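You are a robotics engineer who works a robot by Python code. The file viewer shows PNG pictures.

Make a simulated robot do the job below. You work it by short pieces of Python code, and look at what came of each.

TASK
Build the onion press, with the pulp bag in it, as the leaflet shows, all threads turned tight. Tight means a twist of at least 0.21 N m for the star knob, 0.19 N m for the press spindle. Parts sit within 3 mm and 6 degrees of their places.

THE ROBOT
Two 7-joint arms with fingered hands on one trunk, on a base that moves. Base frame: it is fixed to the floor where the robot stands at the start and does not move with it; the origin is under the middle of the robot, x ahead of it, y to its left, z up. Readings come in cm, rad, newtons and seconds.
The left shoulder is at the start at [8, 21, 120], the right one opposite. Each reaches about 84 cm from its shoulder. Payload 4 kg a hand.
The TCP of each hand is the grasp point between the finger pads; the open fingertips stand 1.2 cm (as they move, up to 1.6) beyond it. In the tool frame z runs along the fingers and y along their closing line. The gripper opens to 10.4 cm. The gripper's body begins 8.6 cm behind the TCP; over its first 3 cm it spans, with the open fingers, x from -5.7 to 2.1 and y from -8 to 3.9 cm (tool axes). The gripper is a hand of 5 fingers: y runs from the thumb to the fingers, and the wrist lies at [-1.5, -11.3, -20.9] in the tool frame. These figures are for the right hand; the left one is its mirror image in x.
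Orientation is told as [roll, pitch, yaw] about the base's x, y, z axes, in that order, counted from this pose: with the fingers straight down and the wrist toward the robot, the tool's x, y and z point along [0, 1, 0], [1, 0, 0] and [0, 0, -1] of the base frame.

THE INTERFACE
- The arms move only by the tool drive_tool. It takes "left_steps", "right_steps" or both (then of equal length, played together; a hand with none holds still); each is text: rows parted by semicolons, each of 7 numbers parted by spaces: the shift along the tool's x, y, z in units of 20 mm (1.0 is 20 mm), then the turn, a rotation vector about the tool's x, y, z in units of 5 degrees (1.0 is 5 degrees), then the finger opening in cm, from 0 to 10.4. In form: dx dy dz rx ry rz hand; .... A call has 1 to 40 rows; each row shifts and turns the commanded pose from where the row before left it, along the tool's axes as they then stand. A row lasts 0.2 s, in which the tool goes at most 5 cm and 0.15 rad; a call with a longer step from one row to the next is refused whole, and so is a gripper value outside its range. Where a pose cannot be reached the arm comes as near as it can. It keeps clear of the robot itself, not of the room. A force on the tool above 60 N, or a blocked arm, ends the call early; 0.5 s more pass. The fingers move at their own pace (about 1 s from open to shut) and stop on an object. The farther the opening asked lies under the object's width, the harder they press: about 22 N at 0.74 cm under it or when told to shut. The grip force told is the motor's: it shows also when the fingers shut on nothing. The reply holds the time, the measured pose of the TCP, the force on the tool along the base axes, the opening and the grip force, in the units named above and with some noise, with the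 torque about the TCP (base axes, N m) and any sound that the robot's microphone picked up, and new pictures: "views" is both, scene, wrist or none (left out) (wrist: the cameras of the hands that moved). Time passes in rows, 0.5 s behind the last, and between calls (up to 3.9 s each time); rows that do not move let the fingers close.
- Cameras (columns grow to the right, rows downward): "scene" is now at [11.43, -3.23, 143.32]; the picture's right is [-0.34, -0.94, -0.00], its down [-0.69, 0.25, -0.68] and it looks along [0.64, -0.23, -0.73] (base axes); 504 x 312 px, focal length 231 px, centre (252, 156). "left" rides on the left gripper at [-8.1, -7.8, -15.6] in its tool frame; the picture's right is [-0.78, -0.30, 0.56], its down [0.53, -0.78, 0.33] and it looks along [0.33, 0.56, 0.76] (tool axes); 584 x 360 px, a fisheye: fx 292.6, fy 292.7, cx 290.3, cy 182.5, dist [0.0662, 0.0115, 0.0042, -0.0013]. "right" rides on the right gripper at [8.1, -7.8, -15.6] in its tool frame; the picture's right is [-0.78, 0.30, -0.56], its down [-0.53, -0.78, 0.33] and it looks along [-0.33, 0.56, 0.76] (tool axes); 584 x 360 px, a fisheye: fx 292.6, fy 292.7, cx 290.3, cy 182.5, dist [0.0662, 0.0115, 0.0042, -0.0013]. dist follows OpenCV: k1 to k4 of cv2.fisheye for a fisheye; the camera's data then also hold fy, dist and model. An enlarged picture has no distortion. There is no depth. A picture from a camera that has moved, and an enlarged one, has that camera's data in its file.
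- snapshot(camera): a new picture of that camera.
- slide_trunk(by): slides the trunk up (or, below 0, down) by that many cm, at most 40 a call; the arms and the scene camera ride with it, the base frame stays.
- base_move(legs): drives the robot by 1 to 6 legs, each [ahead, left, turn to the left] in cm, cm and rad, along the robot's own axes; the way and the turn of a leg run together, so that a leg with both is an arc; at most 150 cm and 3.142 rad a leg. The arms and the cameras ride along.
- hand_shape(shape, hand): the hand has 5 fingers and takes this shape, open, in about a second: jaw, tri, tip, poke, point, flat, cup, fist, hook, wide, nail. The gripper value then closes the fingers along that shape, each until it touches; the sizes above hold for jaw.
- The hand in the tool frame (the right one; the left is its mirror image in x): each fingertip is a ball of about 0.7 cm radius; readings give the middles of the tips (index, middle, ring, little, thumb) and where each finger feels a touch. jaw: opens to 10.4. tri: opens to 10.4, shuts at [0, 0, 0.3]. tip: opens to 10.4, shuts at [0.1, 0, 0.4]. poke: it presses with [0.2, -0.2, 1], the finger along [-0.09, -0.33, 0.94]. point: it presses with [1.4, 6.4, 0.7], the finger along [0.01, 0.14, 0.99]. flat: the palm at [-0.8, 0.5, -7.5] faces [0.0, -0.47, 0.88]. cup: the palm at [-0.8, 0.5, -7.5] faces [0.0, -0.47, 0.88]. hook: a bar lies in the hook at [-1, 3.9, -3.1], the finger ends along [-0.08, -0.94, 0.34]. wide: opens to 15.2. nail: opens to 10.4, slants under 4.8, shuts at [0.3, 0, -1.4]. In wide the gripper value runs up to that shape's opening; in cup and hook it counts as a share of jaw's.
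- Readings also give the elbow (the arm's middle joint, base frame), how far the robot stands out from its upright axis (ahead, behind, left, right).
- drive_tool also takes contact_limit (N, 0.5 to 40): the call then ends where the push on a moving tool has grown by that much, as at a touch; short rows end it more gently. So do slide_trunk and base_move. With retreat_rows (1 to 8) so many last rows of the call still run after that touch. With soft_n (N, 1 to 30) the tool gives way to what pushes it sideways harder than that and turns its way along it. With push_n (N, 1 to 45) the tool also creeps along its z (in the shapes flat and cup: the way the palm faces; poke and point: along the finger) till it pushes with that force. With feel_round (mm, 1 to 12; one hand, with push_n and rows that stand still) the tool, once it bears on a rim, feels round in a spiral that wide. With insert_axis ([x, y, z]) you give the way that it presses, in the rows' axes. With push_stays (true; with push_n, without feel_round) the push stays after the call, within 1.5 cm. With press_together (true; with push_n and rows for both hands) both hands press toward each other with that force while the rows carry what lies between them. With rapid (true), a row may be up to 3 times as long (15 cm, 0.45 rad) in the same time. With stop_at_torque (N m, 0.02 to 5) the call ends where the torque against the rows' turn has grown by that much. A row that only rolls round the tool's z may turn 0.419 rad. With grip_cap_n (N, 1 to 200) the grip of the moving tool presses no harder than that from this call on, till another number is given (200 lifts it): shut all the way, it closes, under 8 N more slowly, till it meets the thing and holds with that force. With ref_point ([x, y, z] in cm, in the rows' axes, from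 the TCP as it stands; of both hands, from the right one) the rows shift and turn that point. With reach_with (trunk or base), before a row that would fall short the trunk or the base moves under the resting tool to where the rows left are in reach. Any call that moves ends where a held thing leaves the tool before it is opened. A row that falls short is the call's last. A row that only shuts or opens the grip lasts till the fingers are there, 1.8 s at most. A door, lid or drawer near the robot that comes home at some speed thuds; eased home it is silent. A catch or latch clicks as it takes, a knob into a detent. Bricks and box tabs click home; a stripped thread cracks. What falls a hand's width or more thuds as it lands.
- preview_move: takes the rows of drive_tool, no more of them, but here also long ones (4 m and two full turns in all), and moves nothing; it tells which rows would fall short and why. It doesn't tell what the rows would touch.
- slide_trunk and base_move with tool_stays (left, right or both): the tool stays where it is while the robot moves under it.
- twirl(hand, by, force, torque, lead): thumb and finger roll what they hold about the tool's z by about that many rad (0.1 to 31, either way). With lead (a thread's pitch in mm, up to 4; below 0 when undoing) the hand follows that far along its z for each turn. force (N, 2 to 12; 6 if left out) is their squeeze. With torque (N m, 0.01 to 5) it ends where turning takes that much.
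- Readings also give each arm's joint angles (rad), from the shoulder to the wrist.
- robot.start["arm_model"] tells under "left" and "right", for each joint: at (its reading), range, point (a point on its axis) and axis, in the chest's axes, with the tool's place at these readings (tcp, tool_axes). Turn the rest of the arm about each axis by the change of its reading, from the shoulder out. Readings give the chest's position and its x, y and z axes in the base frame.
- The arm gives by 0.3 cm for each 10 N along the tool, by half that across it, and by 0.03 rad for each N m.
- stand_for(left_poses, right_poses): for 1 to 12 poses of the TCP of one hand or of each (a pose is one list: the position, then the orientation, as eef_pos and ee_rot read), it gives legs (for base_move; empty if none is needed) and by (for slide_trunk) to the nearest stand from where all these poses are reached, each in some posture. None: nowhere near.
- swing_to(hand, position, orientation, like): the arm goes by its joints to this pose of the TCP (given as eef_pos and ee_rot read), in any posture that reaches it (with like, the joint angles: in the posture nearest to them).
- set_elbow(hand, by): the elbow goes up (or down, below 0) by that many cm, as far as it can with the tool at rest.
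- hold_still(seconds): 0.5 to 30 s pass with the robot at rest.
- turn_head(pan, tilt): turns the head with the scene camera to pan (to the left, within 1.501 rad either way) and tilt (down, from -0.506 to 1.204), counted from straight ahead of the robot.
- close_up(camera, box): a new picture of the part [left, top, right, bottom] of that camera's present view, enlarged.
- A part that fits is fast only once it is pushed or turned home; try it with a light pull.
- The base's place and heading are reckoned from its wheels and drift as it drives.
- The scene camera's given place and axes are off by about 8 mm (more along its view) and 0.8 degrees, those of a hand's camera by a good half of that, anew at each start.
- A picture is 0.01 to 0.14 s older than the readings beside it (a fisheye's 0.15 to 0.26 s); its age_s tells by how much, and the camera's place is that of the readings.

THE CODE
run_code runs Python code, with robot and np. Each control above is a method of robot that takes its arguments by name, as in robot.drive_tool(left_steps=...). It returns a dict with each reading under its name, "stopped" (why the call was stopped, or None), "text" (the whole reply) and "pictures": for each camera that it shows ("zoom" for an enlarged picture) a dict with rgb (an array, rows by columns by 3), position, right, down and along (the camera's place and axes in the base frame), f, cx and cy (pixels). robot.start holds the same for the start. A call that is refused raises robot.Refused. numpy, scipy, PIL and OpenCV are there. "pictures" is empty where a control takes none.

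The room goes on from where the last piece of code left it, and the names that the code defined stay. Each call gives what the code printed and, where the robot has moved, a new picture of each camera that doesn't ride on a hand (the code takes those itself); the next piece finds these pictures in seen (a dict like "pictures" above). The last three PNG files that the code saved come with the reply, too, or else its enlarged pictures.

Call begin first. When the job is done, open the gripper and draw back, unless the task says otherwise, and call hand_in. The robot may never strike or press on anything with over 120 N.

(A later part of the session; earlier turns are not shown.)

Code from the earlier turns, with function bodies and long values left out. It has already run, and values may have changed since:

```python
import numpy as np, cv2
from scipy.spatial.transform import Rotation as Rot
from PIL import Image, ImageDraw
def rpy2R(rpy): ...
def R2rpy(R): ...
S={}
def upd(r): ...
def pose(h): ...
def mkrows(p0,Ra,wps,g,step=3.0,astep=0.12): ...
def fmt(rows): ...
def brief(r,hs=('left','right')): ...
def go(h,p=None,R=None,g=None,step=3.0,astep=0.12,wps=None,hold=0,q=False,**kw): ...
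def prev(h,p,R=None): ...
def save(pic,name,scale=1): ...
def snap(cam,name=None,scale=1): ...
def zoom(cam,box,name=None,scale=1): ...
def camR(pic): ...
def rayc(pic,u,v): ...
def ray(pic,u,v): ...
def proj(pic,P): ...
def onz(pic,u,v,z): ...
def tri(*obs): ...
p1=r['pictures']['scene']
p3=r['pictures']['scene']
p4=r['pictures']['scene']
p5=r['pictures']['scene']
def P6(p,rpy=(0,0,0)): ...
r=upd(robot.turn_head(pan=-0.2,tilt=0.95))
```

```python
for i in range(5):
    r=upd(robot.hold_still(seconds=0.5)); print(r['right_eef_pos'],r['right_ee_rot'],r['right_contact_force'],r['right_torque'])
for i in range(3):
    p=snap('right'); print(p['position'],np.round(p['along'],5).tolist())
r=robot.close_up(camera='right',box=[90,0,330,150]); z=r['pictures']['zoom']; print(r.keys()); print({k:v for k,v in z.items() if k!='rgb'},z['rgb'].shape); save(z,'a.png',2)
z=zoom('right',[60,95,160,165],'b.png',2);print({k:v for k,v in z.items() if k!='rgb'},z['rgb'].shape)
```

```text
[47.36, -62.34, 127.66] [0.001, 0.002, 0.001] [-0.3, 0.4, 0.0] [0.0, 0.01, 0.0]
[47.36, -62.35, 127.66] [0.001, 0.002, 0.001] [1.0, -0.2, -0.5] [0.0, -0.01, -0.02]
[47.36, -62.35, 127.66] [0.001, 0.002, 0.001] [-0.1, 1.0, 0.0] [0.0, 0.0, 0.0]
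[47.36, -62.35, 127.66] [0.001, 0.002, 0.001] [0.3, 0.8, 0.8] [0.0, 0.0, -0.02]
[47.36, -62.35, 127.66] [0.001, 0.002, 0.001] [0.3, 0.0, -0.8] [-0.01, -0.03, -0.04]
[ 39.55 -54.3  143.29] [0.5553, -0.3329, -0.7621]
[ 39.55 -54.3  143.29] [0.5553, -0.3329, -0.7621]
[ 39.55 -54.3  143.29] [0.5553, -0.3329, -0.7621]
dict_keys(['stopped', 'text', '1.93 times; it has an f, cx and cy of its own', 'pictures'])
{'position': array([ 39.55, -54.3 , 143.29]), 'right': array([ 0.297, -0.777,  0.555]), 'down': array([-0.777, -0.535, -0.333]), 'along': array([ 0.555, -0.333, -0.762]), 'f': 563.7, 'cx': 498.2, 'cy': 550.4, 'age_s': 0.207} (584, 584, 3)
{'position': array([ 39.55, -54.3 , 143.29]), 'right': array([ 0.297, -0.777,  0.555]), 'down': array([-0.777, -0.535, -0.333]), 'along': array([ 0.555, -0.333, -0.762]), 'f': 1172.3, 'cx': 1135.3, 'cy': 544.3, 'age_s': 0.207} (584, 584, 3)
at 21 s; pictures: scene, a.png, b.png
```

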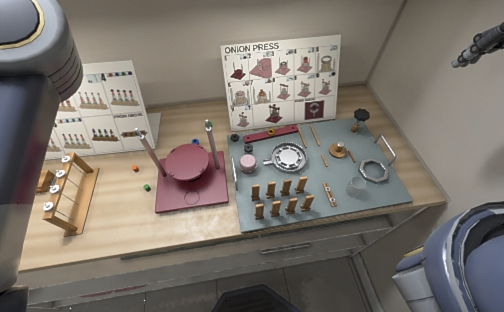

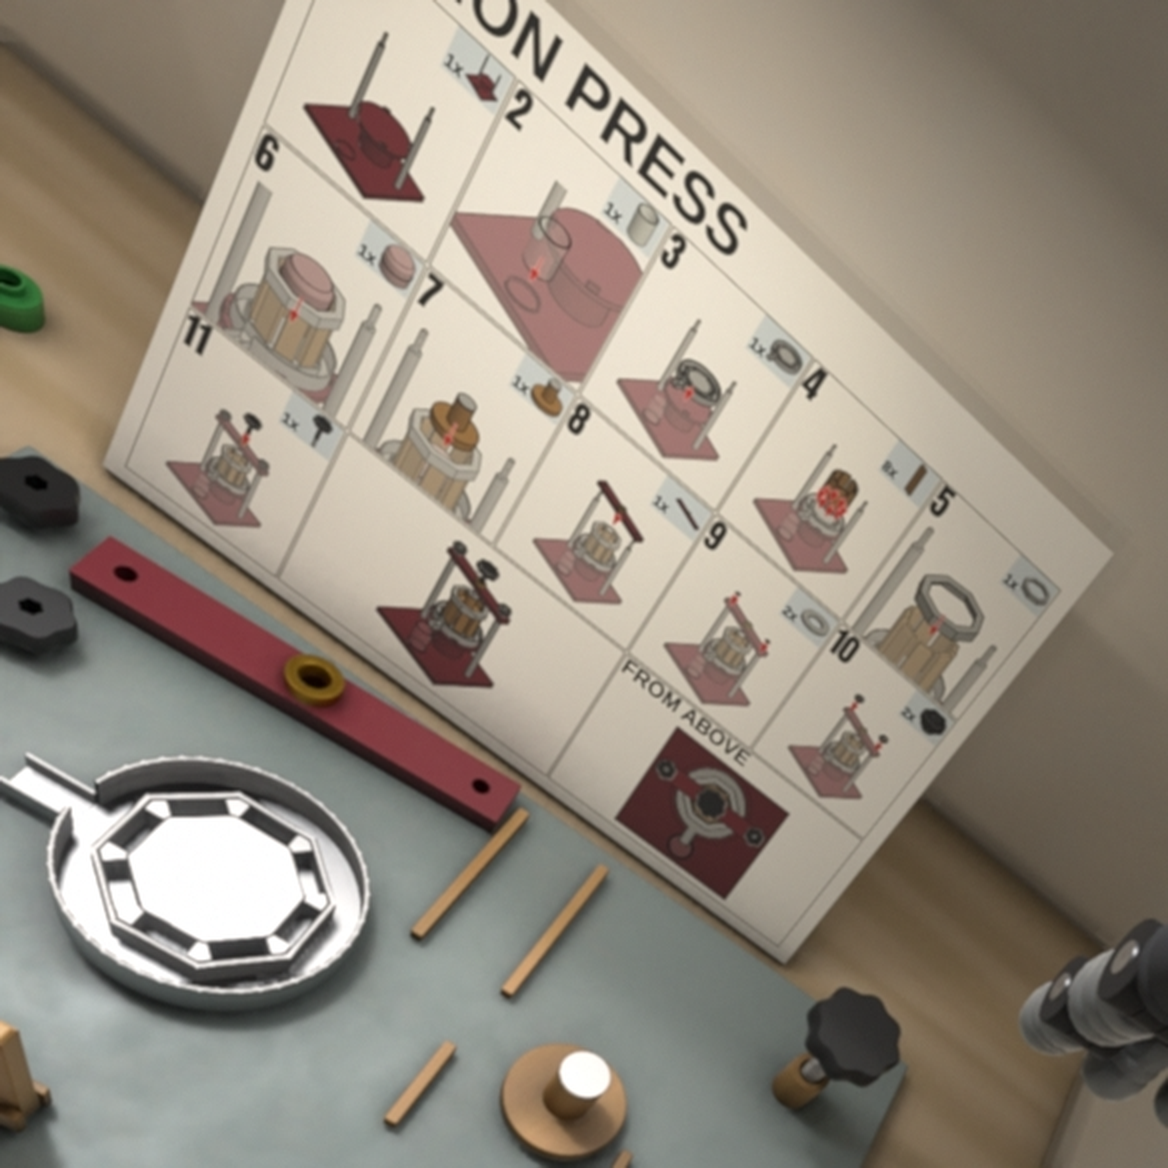

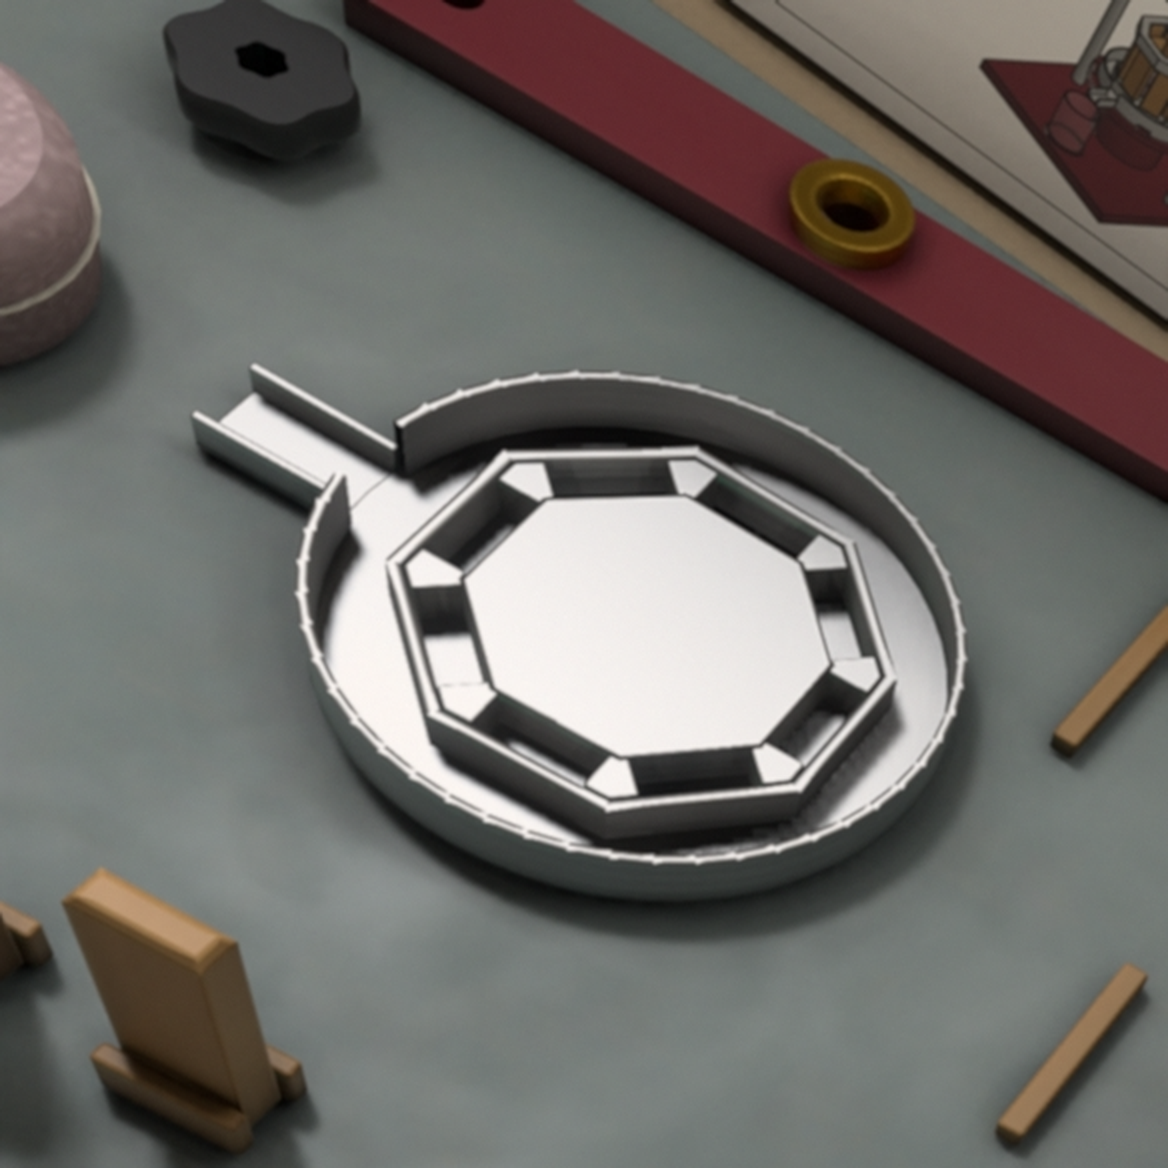

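```python
def Hc(h):  # nominal camera in tool frame, from the readings
    p,R=pose(h); pic=snap(h); return R.T@(pic['position']-p), R.T@camR(pic)
NOM={h:Hc(h) for h in('left','right')}; print(NOM)
def campic(h,p,R):
    t,Q=NOM[h]; M=R@Q
    return dict(position=p+R@t,right=M[:,0],down=M[:,1],along=M[:,2],f=292.6,fy=292.7,cx=290.3,cy=182.5,model='fisheye')
def viewpose(h,T,rpy,d,uv=(200,150)):
    R=rpy2R(rpy); t,Q=NOM[h]
    dirn=R@Q@rayc(dict(f=292.6,fy=292.7,cx=290.3,cy=182.5,model='fisheye'),*uv)
    return np.array(T)-d*dirn-R@t,R
def zat(cam,P,half,name=None,scale=1,pic=None):
    if pic is None: pic=snap(cam)
    u,v=proj(pic,P)[0]; W,H=(504,312) if cam=='scene' else (584,360)
    hy=half if cam!='scene' else half*312/504
    box=[max(0,u-half),max(0,v-hy),min(W,u+half),min(H,v+hy)]
    z=zoom(cam,[float(b) for b in box],name,scale); z['cam']=cam
    if cam!='scene': z['tcp']=pose(cam)
    return z
LC=[89,-42,97]
cal=[((0,-0.3,0),48,(230,110)),((0,-0.4,0.5),45,(230,130)),((0,-0.3,1.0),45,(230,140)),((0.4,-0.4,0.5),42,(200,160)),((-0.35,-0.4,0.5),42,(240,110)),((0,-0.8,0.5),45,(200,170)),((0,-0.1,0.5),42,(280,80)),((0,-0.4,-0.4),45,(200,110)),((0.3,-0.6,0),40,(150,180)),((0,-0.4,0.5),34,(200,130)),((0,-0.4,0.5),55,(150,200)),((-0.3,-0.7,1.0),45,(200,170))]
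CP=[viewpose('right',LC,*c) for c in cal]
for p,R in CP:
    print(p,R2rpy(R),'wrist',p+R@np.array([-1.5,-11.3,-20.9])); 
    p0,Ra=pose('right'); r=robot.preview_move(right_steps=fmt(mkrows(p0,Ra,[(p,R)],10.4,5,0.15))); print('   ',r['text'].split('\n')[0][:200])
```

```text
{'left': (array([ -8.112,  -7.795, -15.797]), array([[-0.776,  0.533,  0.336],
       [-0.294, -0.778,  0.556],
       [ 0.558,  0.333,  0.76 ]])), 'right': (array([  8.073,  -7.833, -15.606]), array([[-0.777, -0.534, -0.334],
       [ 0.295, -0.777,  0.557],
       [-0.557,  0.334,  0.761]]))}
[ 60.291 -48.546 109.638] [ 0.  -0.3  0. ] wrist [ 43.319 -50.046 126.265]
    every row is in reach
[ 68.609 -58.726 107.536] [-0.  -0.4  0.5] wrist [ 53.052 -68.934 122.386]
    every row is in reach
[ 79.46  -64.337 111.04 ] [-0.  -0.3  1. ] wrist [ 71.552 -79.429 127.667]
    right hand would fall short: row 7, 8 (row 7: joint 4 at its end (1 is at the shoulder); short by 2.3 cm and 0.07 rad; no clear posture reaches the last pose from here; it does with the base 20.0 cm a
[ 79.343 -63.046 107.268] [ 0.4 -0.4  0.5] wrist [ 68.394 -79.875 120.061]
    right hand would fall short: row 7, 8 (row 7: joint 4 at its end (1 is at the shoulder); short by 1.1 cm and 0.017 rad; no clear posture reaches the last pose from here; it does with the base 7.1 cm a
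[ 66.931 -54.005 104.224] [-0.35 -0.4   0.5 ] wrist [ 48.151 -57.704 118.38 ]
    every row is in reach
[ 68.235 -59.38  104.006] [ 0.  -0.8  0.5] wrist [ 48.887 -71.659 110.461]
    every row is in reach
[ 68.163 -57.524 104.917] [ 0.  -0.1  0.5] wrist [ 57.184 -65.232 124.585]
    every row is in reach
[ 61.117 -41.413 107.656] [ 0.  -0.4 -0.4] wrist [ 43.45  -35.572 122.505]
    every row is in reach
[ 73.466 -58.36  107.525] [ 0.3 -0.6  0. ] wrist [ 53.116 -65.97  117.258]
    every row is in reach
[ 79.545 -56.84  103.894] [-0.  -0.4  0.5] wrist [ 63.987 -67.048 118.743]
    every row is in reach
[ 73.309 -61.374 126.927] [-0.  -0.4  0.5] wrist [ 57.752 -71.582 141.777]
    every row is in reach
[ 73.236 -62.828 107.002] [-0.3 -0.7  1. ] wrist [ 57.471 -78.602 115.333]
    every row is in reach
at 21 s; pictures: scene
```

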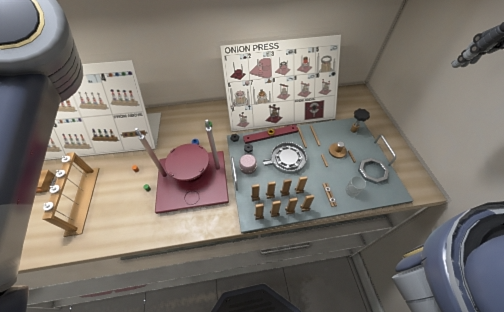

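```python
NOM['left']=(NOM['right'][0]*[-1,1,1],NOM['left'][1])
cal=[((0,-0.3,0),48,(230,110)),((0,-0.35,0.4),45,(260,110)),((0.35,-0.4,0.1),44,(220,140)),((-0.35,-0.4,0.6),46,(260,100)),((0,-0.75,0.3),50,(230,150)),((0,-0.1,0.5),44,(280,80)),((0,-0.4,-0.4),46,(200,110)),((0.3,-0.6,-0.2),42,(150,160)),((0,-0.4,0.2),36,(200,130)),((0,-0.4,0.2),55,(150,170)),((0,-0.5,-0.8),48,(120,140)),((-0.3,-0.4,-0.3),48,(130,110))]
CP=[viewpose('right',LC,*c) for c in cal]
for p,R in CP:
    print(p,R2rpy(R),'wrist',p+R@np.array([-1.5,-11.3,-20.9]),'cam',p+R@NOM['right'][0]); 
    p0,Ra=pose('right'); r=robot.preview_move(right_steps=fmt(mkrows(p0,Ra,[(p,R)],10.4,5,0.15))); print('   ',r['text'].split('\n')[0][:200])
```

```text
[ 60.291 -48.546 109.638] [ 0.  -0.3  0. ] wrist [ 43.319 -50.046 126.265] cam [ 48.195 -40.472 122.232]
    every row is in reach
[ 64.692 -55.515 104.262] [ 0.   -0.35  0.4 ] wrist [ 48.899 -63.821 120.021] cam [ 49.842 -53.028 116.237]
    every row is in reach
[ 67.48  -56.19  106.013] [ 0.35 -0.4   0.1 ] wrist [ 50.572 -66.505 119.222] cam [ 53.325 -55.366 119.015]
    every row is in reach
[ 63.466 -57.047 102.428] [-0.35 -0.4   0.6 ] wrist [ 45.15  -62.602 116.584] cam [ 46.386 -53.06  110.33 ]
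    every row is in reach
[ 59.022 -54.041 101.491] [ 0.   -0.75  0.3 ] wrist [ 37.956 -62.128 109.081] cam [ 40.997 -51.166 107.571]
    every row is in reach
[ 66.596 -58.14  105.996] [ 0.  -0.1  0.5] wrist [ 55.617 -65.847 125.664] cam [ 54.518 -55.538 120.743]
    every row is in reach
[ 60.295 -41.12  108.144] [ 0.  -0.4 -0.4] wrist [ 42.628 -35.279 122.994] cam [ 51.196 -28.508 119.468]
    every row is in reach
[ 67.725 -56.186 106.231] [ 0.3 -0.6 -0.2] wrist [ 46.269 -59.601 115.964] cam [ 52.434 -49.923 116.083]
    every row is in reach
[ 73.932 -53.742 104.965] [ 0.  -0.4  0.2] wrist [ 56.052 -58.897 119.815] cam [ 59.3   -48.47  116.289]
    every row is in reach
[ 65.749 -59.292 123.695] [ 0.  -0.4  0.2] wrist [ 47.87  -64.446 138.545] cam [ 51.118 -54.02  135.019]
    every row is in reach
[ 59.743 -37.893 115.037] [ 0.  -0.5 -0.8] wrist [ 44.777 -24.637 127.961] cam [ 55.533 -21.97  124.977]
    every row is in reach
[ 60.917 -45.07  117.804] [-0.3 -0.4 -0.3] wrist [ 44.783 -35.114 132.202] cam [ 53.008 -29.723 126.288]
    every row is in reach
at 21 s; pictures: scene
```

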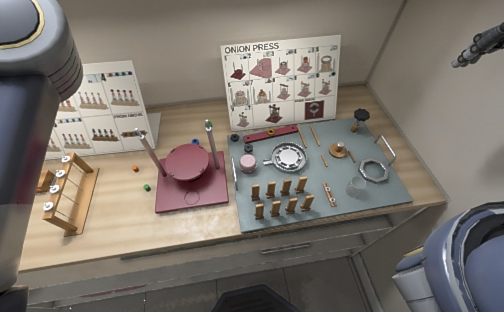

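```python
CAL=[]
for i in [0,1,3,5,4,2,8,7,9,11,10,6]:
    p,R=CP[i]
    r=go('right',p+[0,0,3],R,q=True)
    if r['stopped']: print(r['text']); break
    r=upd(robot.hold_still(seconds=0.8))
    z=zat('right',LC,105); CAL.append(z)
    print(i,r['right_eef_pos'],r['right_ee_rot'],r['right_joint angles'],z['f'],z['rgb'].shape)
ims=[cv2.resize(z['rgb'],(390,390)) for z in CAL]
Image.fromarray(np.vstack([np.hstack(ims[i:i+4]) for i in (0,4,8)])).save('a.png')
```

```text
0 [60.25, -48.23, 112.8] [-0.001, -0.3, 0.0] [1.384, 0.85, -1.045, 2.077, 0.789, -1.356, 0.222] 682.2 (584, 584, 3)
1 [64.57, -55.79, 107.2] [0.003, -0.354, 0.398] [1.4, 0.88, -0.986, 1.524, 1.372, -1.164, -0.661] 703.9 (584, 584, 3)
3 [63.37, -56.98, 105.49] [-0.351, -0.396, 0.6] [1.534, 0.728, -1.052, 1.644, 1.299, -1.047, -1.016] 690.5 (584, 584, 3)
5 [66.67, -58.0, 108.93] [-0.001, -0.1, 0.504] [1.197, 1.159, -0.969, 1.239, 1.414, -1.353, -0.675] 698.6 (584, 584, 3)
4 [59.09, -54.02, 104.69] [0.002, -0.749, 0.293] [1.719, 0.304, -0.904, 1.716, 1.461, -1.15, -1.121] 706.2 (584, 584, 3)
2 [67.44, -56.18, 108.75] [0.353, -0.4, 0.102] [1.262, 0.85, -0.785, 1.368, 1.403, -1.182, -0.461] 699.4 (584, 584, 3)
8 [73.88, -53.86, 107.98] [-0.001, -0.399, 0.2] [1.11, 0.902, -0.902, 1.405, 1.063, -0.96, -0.363] 655.8 (584, 584, 3)
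7 [67.88, -56.26, 109.24] [0.294, -0.597, -0.197] [1.361, 0.581, -0.855, 1.686, 1.005, -0.86, -0.23] 598.8 (584, 584, 3)
9 [65.63, -59.43, 126.79] [0.005, -0.403, 0.198] [1.272, 1.272, -0.689, 1.489, 1.356, -1.347, -0.246] 602.1 (584, 584, 3)
11 [61.0, -44.8, 120.57] [-0.3, -0.405, -0.302] [0.929, 1.318, -1.173, 2.142, 0.37, -1.913, 0.899] 509.2 (584, 584, 3)
10 [59.4, -37.82, 118.18] [-0.003, -0.501, -0.795] [-0.791, 0.62, 0.422, 2.086, -1.206, -1.604, 0.375] 518.7 (584, 584, 3)
6 [60.53, -41.29, 111.07] [0.0, -0.401, -0.407] [-0.606, 0.356, 0.651, 2.224, -0.445, -1.436, 0.068] 642.3 (584, 584, 3)
at 54 s; pictures: scene, a.png
```

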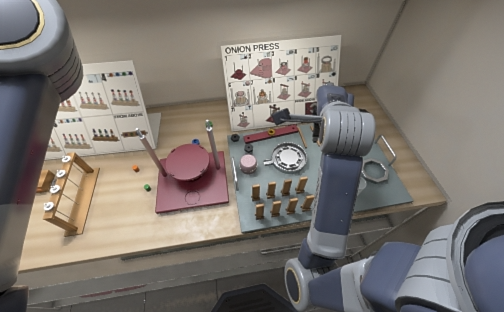

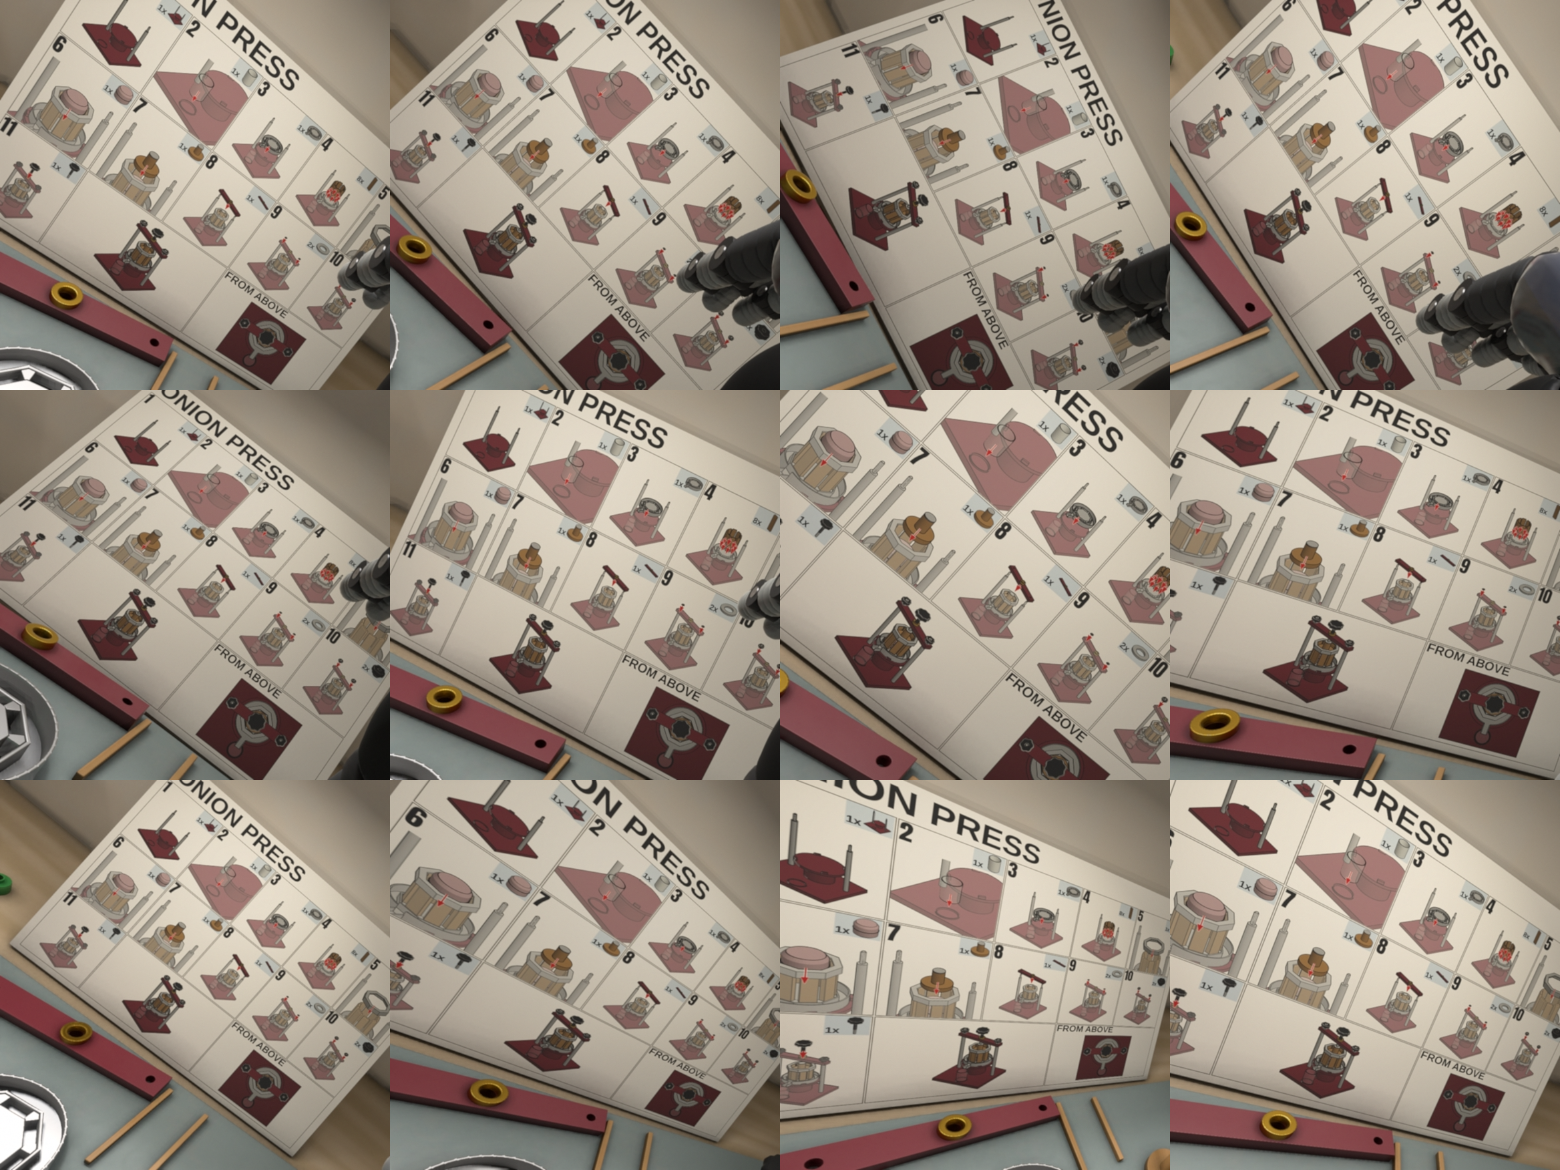

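```python
from scipy.optimize import least_squares
print(S['right_elbow'],S['chest position'])
def gray(z): return cv2.cvtColor(z['rgb'],cv2.COLOR_RGB2GRAY)
def ortho(pic,O,ex,ey,W,H,res):
    # image of plane: pixel (i,j) centre -> O+ex*(j+.5)*res+ey*(i+.5)*res
    jj,ii=np.meshgrid(np.arange(W)+.5,np.arange(H)+.5)
    P=np.array(O)+jj.reshape(-1,1)*res*np.array(ex)+ii.reshape(-1,1)*res*np.array(ey)
    uv=(proj(pic,P)-0.5).astype(np.float32).reshape(H,W,2)
    return cv2.remap(pic['rgb'],uv[...,0],uv[...,1],cv2.INTER_CUBIC)
# rough plane
sift=cv2.SIFT_create(4000,contrastThreshold=0.02)
def matches(a,b):
    k1,d1=sift.detectAndCompute(a,None);k2,d2=sift.detectAndCompute(b,None)
    m=[x for x,y in cv2.BFMatcher().knnMatch(d1,d2,k=2) if x.distance<0.75*y.distance]
    A=np.float32([k1[x.queryIdx].pt for x in m]);B=np.float32([k2[x.trainIdx].pt for x in m])
    Hm,ok=cv2.findHomography(A,B,cv2.RANSAC,1.5); ok=ok.ravel()>0
    return Hm,A[ok],B[ok]
Hm,A,B=matches(gray(CAL[0]),gray(CAL[3]))
PP=np.array([tri((CAL[0],*(a+.5)),(CAL[3],*(b+.5)))[0] for a,b in zip(A,B)])
c=PP.mean(0); n=np.linalg.svd(PP-c)[2][2]; n*=-np.sign(n[0]); print(len(A),c,n)
ex=np.cross([0,0,1],n); ex/=np.linalg.norm(ex); ey=np.cross(ex,n); print(ex,ey)
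LO=c-ex*20-ey*16; LEX,LEY=ex,ey
ors=[ortho(z,LO,ex,ey,900,640,0.05) for z in CAL]
Image.fromarray(np.vstack([np.hstack([cv2.resize(o,(450,320)) for o in ors[i:i+3]]) for i in (0,3,6,9)])).save('a.png')
```

```text
[26.44, -29.78, 101.34] [12.11, -14.76, 129.86]
622 [ 89.117 -39.854  98.152] [-0.866  0.045  0.497]
[-0.052 -0.999  0.   ] [-0.497  0.026 -0.868]
at 54 s; pictures: a.png
```

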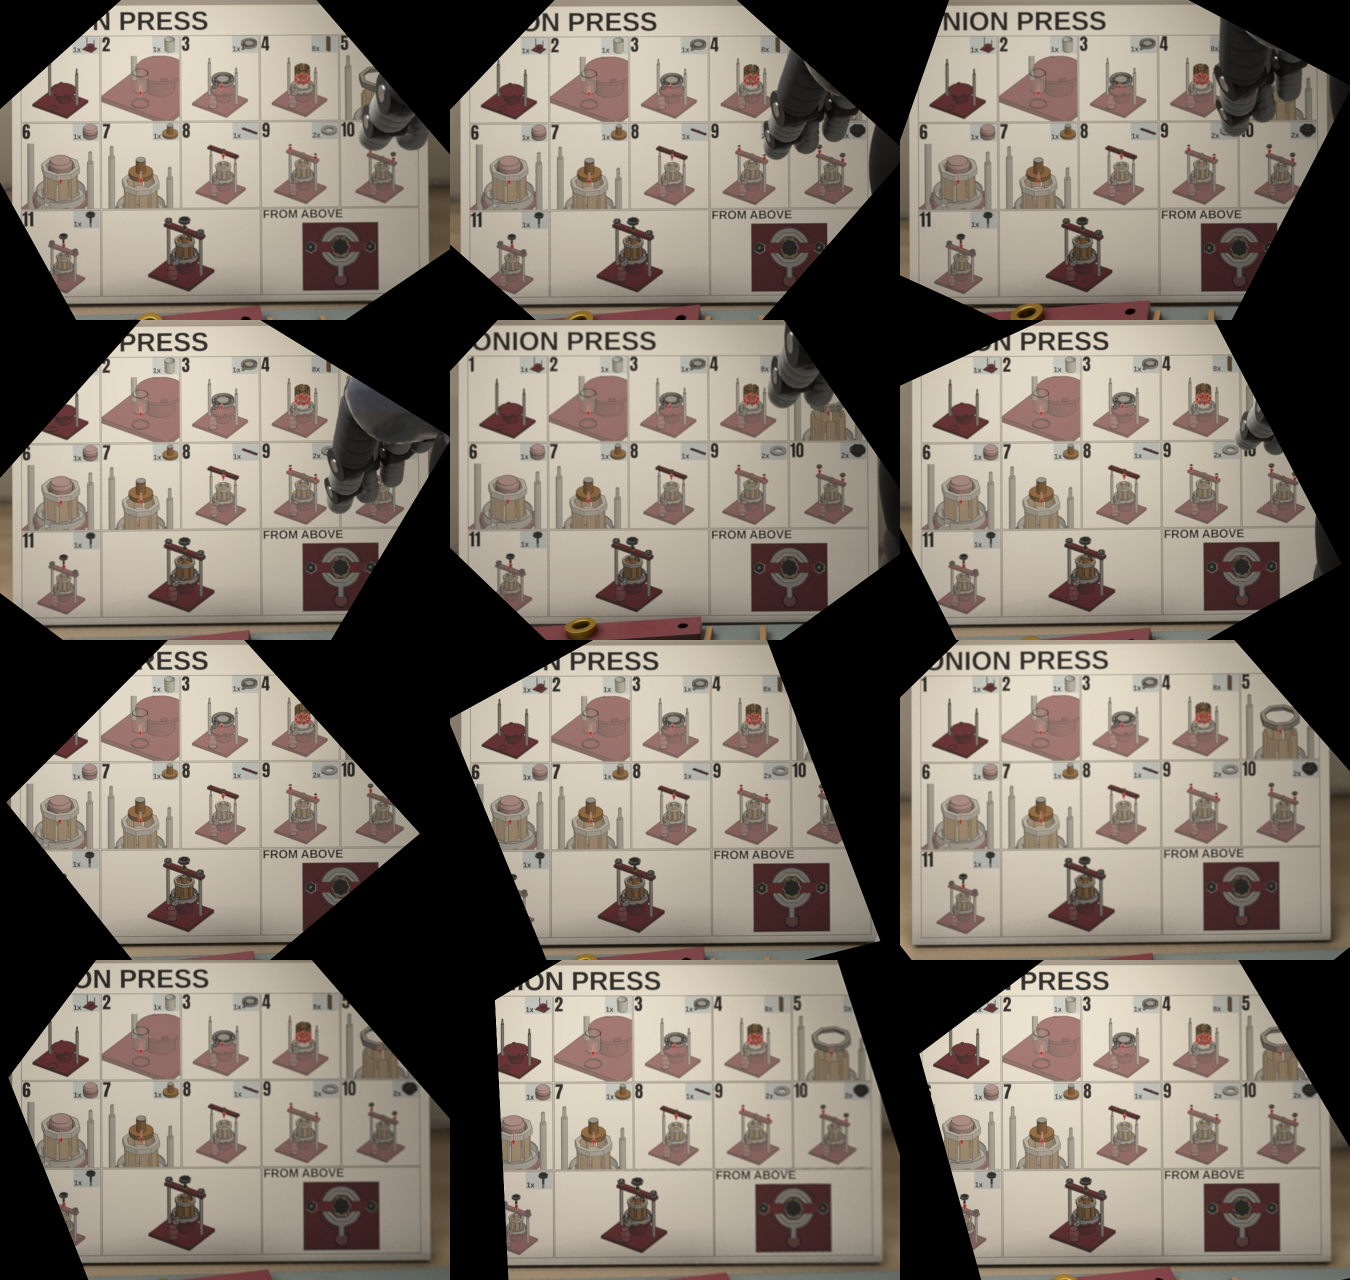

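```python
def track(ref,img,pts,hw=24,sr=24):
    out=[]
    for (x,y) in pts:
        x=int(x);y=int(y)
        if x-hw-sr<0 or y-hw-sr<0 or x+hw+sr+1>ref.shape[1] or y+hw+sr+1>ref.shape[0]: out.append(None);continue
        T=ref[y-hw:y+hw+1,x-hw:x+hw+1]; I=img[y-hw-sr:y+hw+sr+1,x-hw-sr:x+hw+sr+1]
        c=cv2.matchTemplate(I,T,cv2.TM_CCOEFF_NORMED); _,m,_,(a,b)=cv2.minMaxLoc(c)
        if m<0.9 or a in(0,2*sr) or b in(0,2*sr) or (I[b:b+2*hw,a:a+2*hw]==0).any() or (T==0).any(): out.append(None);continue
        dx=0.5*(c[b,a-1]-c[b,a+1])/(c[b,a-1]-2*c[b,a]+c[b,a+1]); dy=0.5*(c[b-1,a]-c[b+1,a])/(c[b-1,a]-2*c[b,a]+c[b+1,a])
        out.append((x+a-sr+dx,y+b-sr+dy))
    return out
og=[cv2.GaussianBlur(cv2.cvtColor(o,cv2.COLOR_RGB2GRAY),(0,0),1.2) for o in ors]
REF=og[8]
pts=cv2.goodFeaturesToTrack(REF[:590],70,0.03,35,blockSize=15).reshape(-1,2).astype(int)
def o2w(x,y): return LO+LEX*(x+.5)*0.05+LEY*(y+.5)*0.05
OBS=[]
for i,z in enumerate(CAL):
    t=track(REF,og[i],pts)
    for j,q in enumerate(t):
        if q is not None: OBS.append((i,j,*proj(z,o2w(*q))[0]))
OBS=np.array(OBS); print(len(pts),len(OBS),np.bincount(OBS[:,0].astype(int)))
def corr(pic,x):
    M=camR(pic); q=dict(pic); q['position']=np.array(pic['position'])+M@x[:3]; M=M@Rot.from_rotvec(x[3:6]).as_matrix()
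    q['right'],q['down'],q['along']=M.T; return q
P0=np.array([o2w(*p) for p in pts])
def res(x,free=False):
    P=P0+x[8:8+3*len(pts)].reshape(-1,3); out=[]
    for i,z in enumerate(CAL):
        o=OBS[OBS[:,0]==i]; q=corr(z,x[:6]); q['f']=q['f']*(1+x[6])
        out.append((proj(q,P[o[:,1].astype(int)])-o[:,2:]).ravel())
    out.append(x[8:]*0.01); out.append([x[6]*(10 if free else 1e4),x[7]])
    return np.concatenate(out)
for free in(True,False):
    s=least_squares(res,np.zeros(8+3*len(pts)),loss='soft_l1',f_scale=0.5,args=(free,),x_scale='jac')
    e=s.fun[:2*len(OBS)].reshape(-1,2); print(s.x[:3],np.degrees(s.x[3:6]),s.x[6]*100,'rms',np.sqrt((e**2).mean()))
print([np.round(e[OBS[:,0]==i].mean(0),2).tolist() for i in range(12)])
print('initial rms',np.sqrt((res(np.zeros(8+3*len(pts)))[:2*len(OBS)]**2).mean()))
```

```text
70 615 [53 52 54 43 58 55 35 48 61 50 54 52]
[-0.227  0.381 -0.458] [ 0.119 -0.049 -0.15 ] 0.27944220192758223 rms 0.7735113815929449
[-0.25   0.358 -0.357] [ 0.085 -0.014 -0.145] 0.0004939375106147896 rms 0.7731188811939208
[[-0.17, 0.72], [0.75, 0.19], [-0.09, 0.01], [-0.74, -1.17], [1.74, 0.57], [-0.36, 0.25], [0.08, -0.51], [1.5, -0.63], [-0.27, -1.15], [-0.58, 0.83], [-0.27, -0.21], [0.04, 0.09]]
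initial rms 1.8867687515067013
at 54 s; pictures: none, as the robot has not moved
```

```python
nP=3*len(pts)
def res2(x,st=0.05,sr=0.001):
    P=P0+x[6:6+nP].reshape(-1,3); V=x[6+nP:].reshape(-1,6); out=[]
    for i,z in enumerate(CAL):
        o=OBS[OBS[:,0]==i]; q=corr(z,x[:6]); M=Rot.from_rotvec(V[i,3:]).as_matrix()
        tp=z['tcp'][0]
        q['position']=tp+M@(q['position']-tp)+V[i,:3]; q['right'],q['down'],q['along']=(M@camR(q)).T
        out.append((proj(q,P[o[:,1].astype(int)])-o[:,2:]).ravel()/0.3)
    out.append(x[6:6+nP]*0.01); out.append((V[:,:3]/st).ravel()); out.append((V[:,3:]/sr).ravel())
    return np.concatenate(out)
s=least_squares(res2,np.zeros(6+nP+72),x_scale='jac')
e=s.fun[:2*len(OBS)]*0.3; print(s.x[:3],np.degrees(s.x[3:6]),'rms',np.sqrt((e**2).mean()))
V=s.x[6+nP:].reshape(-1,6); print(np.c_[V[:,:3]*10,V[:,3:]*1000])
C=np.linalg.inv(s.jac.T@s.jac); print('sd',np.sqrt(np.diag(C))[:3],np.degrees(np.sqrt(np.diag(C))[3:6]))
XC={'right':s.x[:6].copy(),'left':np.zeros(6),'scene':np.zeros(6)}
LP=P0+s.x[6:6+nP].reshape(-1,3)
```

```text
[-0.218  0.51  -0.252] [0.292 0.005 0.008] rms 0.0906107775409863
[[-0.704 -0.003 -0.023 -0.203  0.541 -0.677]
 [-0.195 -0.558  0.601 -0.799  0.034  0.278]
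 [ 0.603 -0.051 -0.316  0.8    0.574 -0.196]
 [-0.069  0.671  0.067  0.742  0.199  0.715]
 [-0.109 -1.021  0.13   0.028 -0.601 -1.284]
 [-0.343  0.228 -0.067  0.655  0.056 -0.176]
 [ 0.565  0.49   0.073 -0.73  -0.487  0.033]
 [ 0.424 -0.278  0.309 -0.139 -1.138 -0.314]
 [-0.11   0.388  0.016  0.208  0.388 -0.214]
 [ 0.362 -0.197 -1.204 -0.731  1.107  0.175]
 [-0.64   0.566  0.444  0.35  -0.481  0.436]
 [ 0.216 -0.236 -0.029  0.605  0.252  0.441]]
sd [0.063 0.065 0.078] [0.061 0.065 0.07 ]
at 54 s; pictures: none, as the robot has not moved
```

```python
AM=robot.start['arm_model']
def fk(h,q,chest=None):
    m=AM[h]; T=np.eye(4); pts=[]
    for i in range(7):
        a=np.array(m['axis'][i],float);a/=np.linalg.norm(a); p=np.array(m['point'][i],float)
        pts.append(T[:3,:3]@p+T[:3,3])
        Rj=Rot.from_rotvec(a*(q[i]-m['at'][i])).as_matrix(); J=np.eye(4);J[:3,:3]=Rj;J[:3,3]=p-Rj@p; T=T@J
    c=np.array(S['chest position']) if chest is None else chest; A=np.array(S['chest axes']).T
    return c+A@(T[:3,:3]@np.array(m['tcp'])+T[:3,3]), A@T[:3,:3]@np.array(m['tool_axes']).T, np.array([c+A@p for p in pts])
p,R,pts_=fk('right',S['right_joint angles']); print(p,R2rpy(R),S['right_eef_pos'],pts_[3],S['right_elbow'])
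def ik(h,p,R,q0,dz=0):
    rg=np.array(AM[h]['range']); ch=np.array(S['chest position'])+[0,0,dz]
    def f(q):
        a,b,_=fk(h,q,ch); return np.r_[(a-p)/10,Rot.from_matrix(b@R.T).as_rotvec()*2,0.002*(q-q0)]
    s=least_squares(f,np.clip(q0,rg[:,0]+.03,rg[:,1]-.03),bounds=(rg[:,0]+.02,rg[:,1]-.02)); return s.x,np.linalg.norm(s.fun[:6])*10,fk(h,s.x,ch)[2]
_snap,_zoom=snap,zoom
def snap(cam,name=None,scale=1):
    return corr(_snap(cam,name,scale),XC[cam])
def zoom(cam,box,name=None,scale=1):
    return corr(_zoom(cam,box,name,scale),XC[cam])
def camtool(h):
    t,Q=NOM[h]; return t+Q@XC[h][:3], Q@Rot.from_rotvec(XC[h][3:]).as_matrix()
print(camtool('right'))
def show(pic,name,scale=2,pts=None,lines=None,grid=0,col=(255,0,0)):
    im=Image.fromarray(pic['rgb']); im=im.resize((int(im.width*scale),int(im.height*scale)),Image.LANCZOS); d=ImageDraw.Draw(im)
    if pts is not None:
        for u,v in proj(pic,pts)*scale: d.line([u-4,v,u+4,v],fill=col); d.line([u,v-4,u,v+4],fill=col)
    for L in (lines or []):
        d.line([tuple(x) for x in proj(pic,L)*scale],fill=col)
    if name: im.save(name)
    return im
def topview(pic,c,z,half,name=None,N=1000,grid=1.0,lines=None):
    # orthophoto on plane z: up=+x, left=+y
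    res=2*half/N; O=np.array([c[0]+half,c[1]+half,z])
    im=Image.fromarray(ortho(pic,O,[0,-1,0],[-1,0,0],N,N,res)); d=ImageDraw.Draw(im)
    if grid:
        for x in np.arange(np.ceil((c[0]-half)/grid)*grid,c[0]+half,grid):
            v=(O[0]-x)/res; d.line([0,v,10,v],fill=(255,255,0)); d.text((12,v-5),'%g'%x,fill=(255,255,0))
            for y in np.arange(np.ceil((c[1]-half)/grid)*grid,c[1]+half,grid):
                u=(O[1]-y)/res; d.point([(u,v),(u+1,v),(u-1,v),(u,v+1),(u,v-1)],fill=(255,255,0))
        for y in np.arange(np.ceil((c[1]-half)/grid)*grid,c[1]+half,grid):
            u=(O[1]-y)/res; d.line([u,0,u,10],fill=(255,255,0)); d.text((u-8,12),'%g'%y,fill=(255,255,0))
    for L in (lines or []):
        d.line([((O[1]-p[1])/res,(O[0]-p[0])/res) for p in L],fill=(255,0,0))
    if name: im.save(name)
    return im
r=go('right',[62,-47,108],rpy2R([0,0,0])); print(r['right_joint angles'],r['right_elbow'])
upd(robot.hold_still(seconds=0.5))
pA=snap('right','a.png',2)
zA_pan=zat('right',[65.5,-38,86.5],80,'b.png',2)
```

```text
[ 60.302 -40.95  111.284] [-0.001 -0.403 -0.403] [60.53, -41.29, 111.07] [ 26.581 -29.465 101.228] [26.44, -29.78, 101.34]
(array([  8.055,  -8.434, -15.507]), array([[-0.777, -0.536, -0.332],
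       [ 0.295, -0.774,  0.56 ],
       [-0.557,  0.338,  0.759]]))
t=55.1 stop=None
 right p=[61.91, -46.96, 108.22] rpy=[-0.001, 0.001, 0.002] F=[-0.5, 0.5, 0.3] T=[-0.02, 0.02, 0.02] w=10.37 gf=0.0
[-0.141, 0.756, 0.691, 1.843, -0.145, -1.873, -0.627] [38.73, -31.66, 106.7]
at 56 s; pictures: scene, a.png, b.png
```

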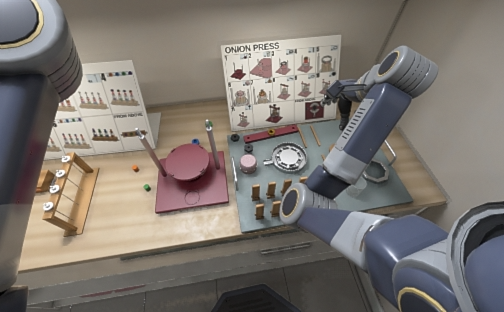

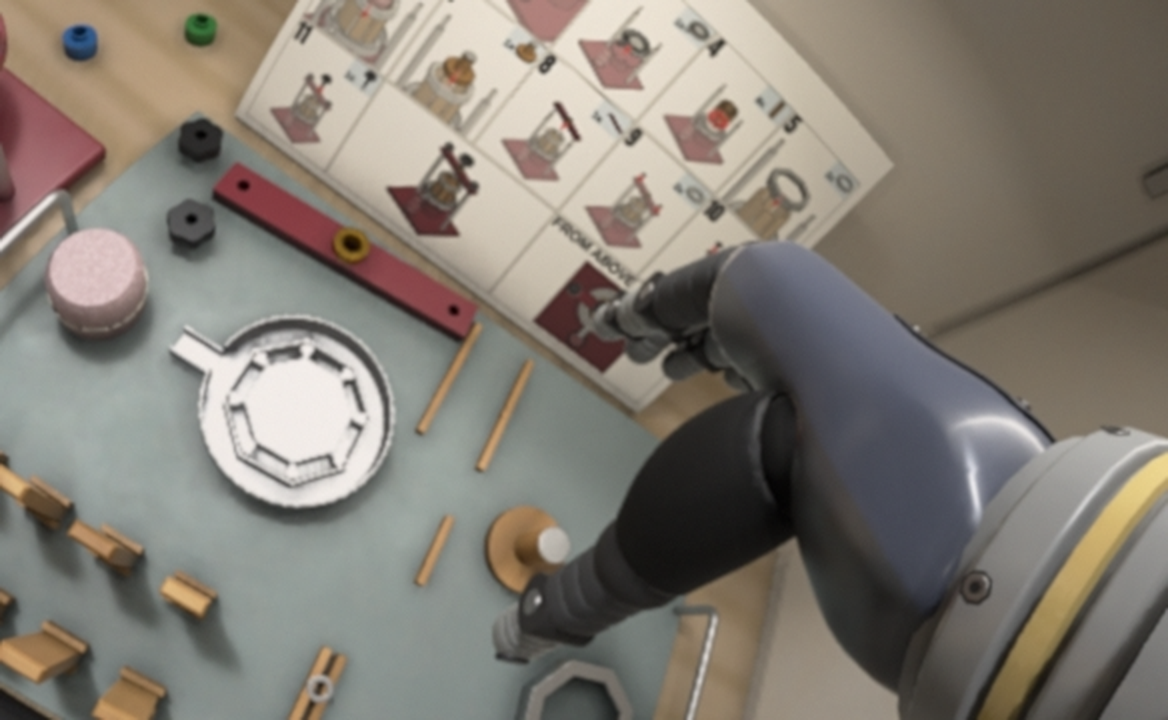

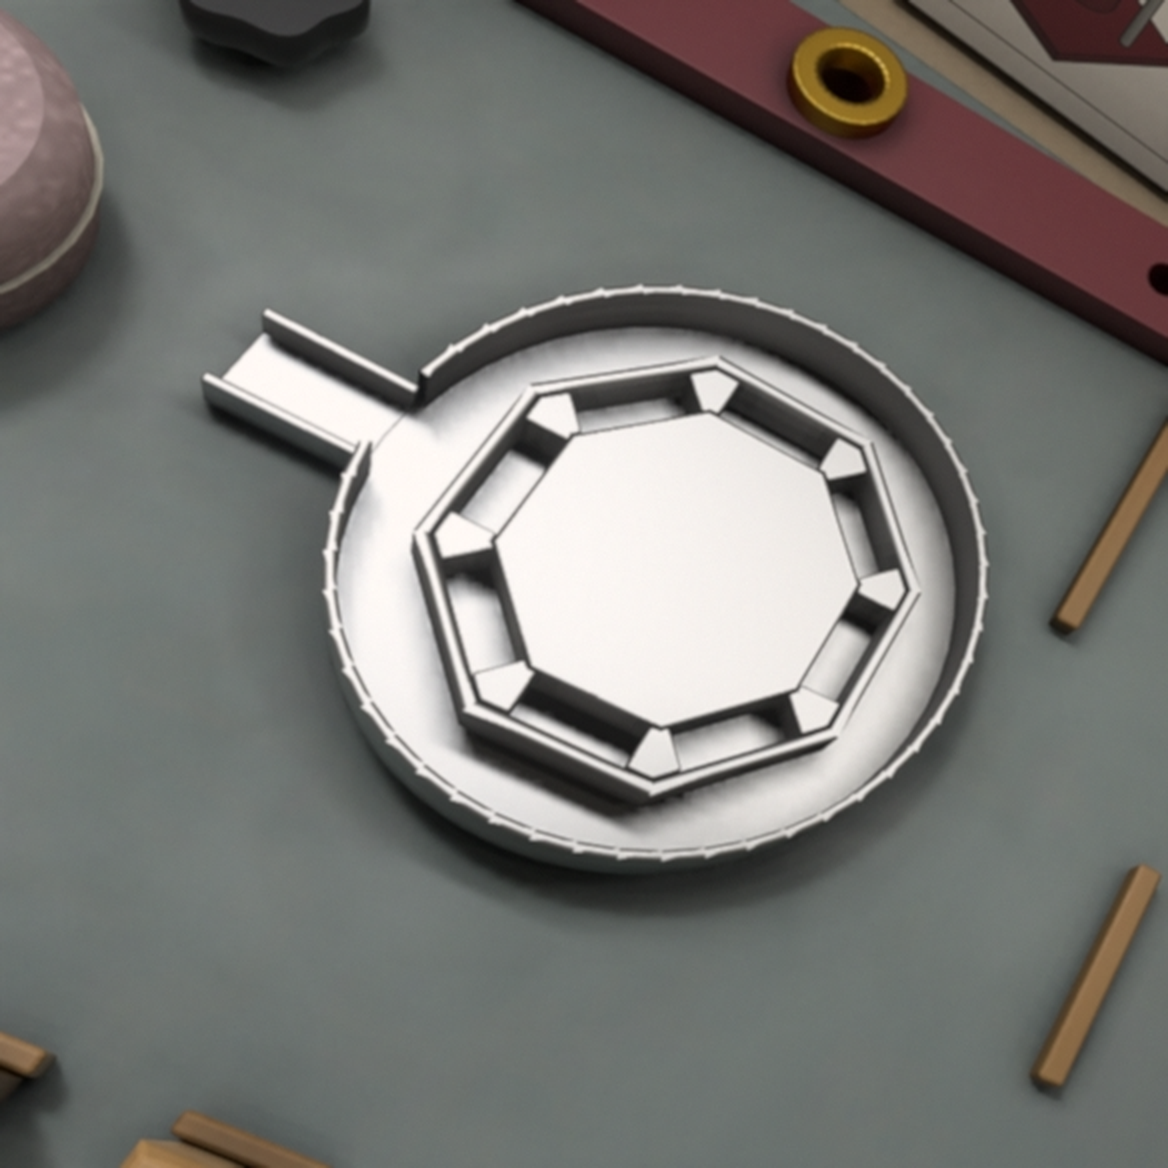

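```python
zA_knob=zat('right',[75,-23.5,86],50,'a.png',2)
zA_bar=zat('right',[78,-35,86],90)
zA_bag=zat('right',[65,-23.5,88],50)
zA_plate=zat('right',[65.4,-56.8,87],45,'b.png',2)
p,R=pose('right')
q,e,pts_=ik('right',p,R,np.array([1.0,1.2,-1.1,1.8,0.8,-1.6,0.3])); print(q,e,pts_[3])
r=upd(robot.swing_to(hand='right',position=[62,-47,112],orientation=[0,0,0],like=[float(x) for x in q])); brief(r,('right',)); print(r['right_joint angles'],r['right_elbow'])
```

```text
[ 1.172  0.994 -1.085  1.833  0.833 -1.505  0.312] 8.502356664503025e-06 [ 27.76  -59.046 112.719]
t=59.4 stop=None
 right p=[62.1, -47.04, 112.02] rpy=[0.001, -0.002, -0.002] F=[0.2, 0.9, 0.1] T=[0.01, 0.02, 0.02] w=10.37 gf=0.1
[1.101, 1.047, -0.955, 1.84, 0.869, -1.623, 0.321] [29.58, -59.23, 113.93]
at 59 s; pictures: scene, a.png, b.png
```

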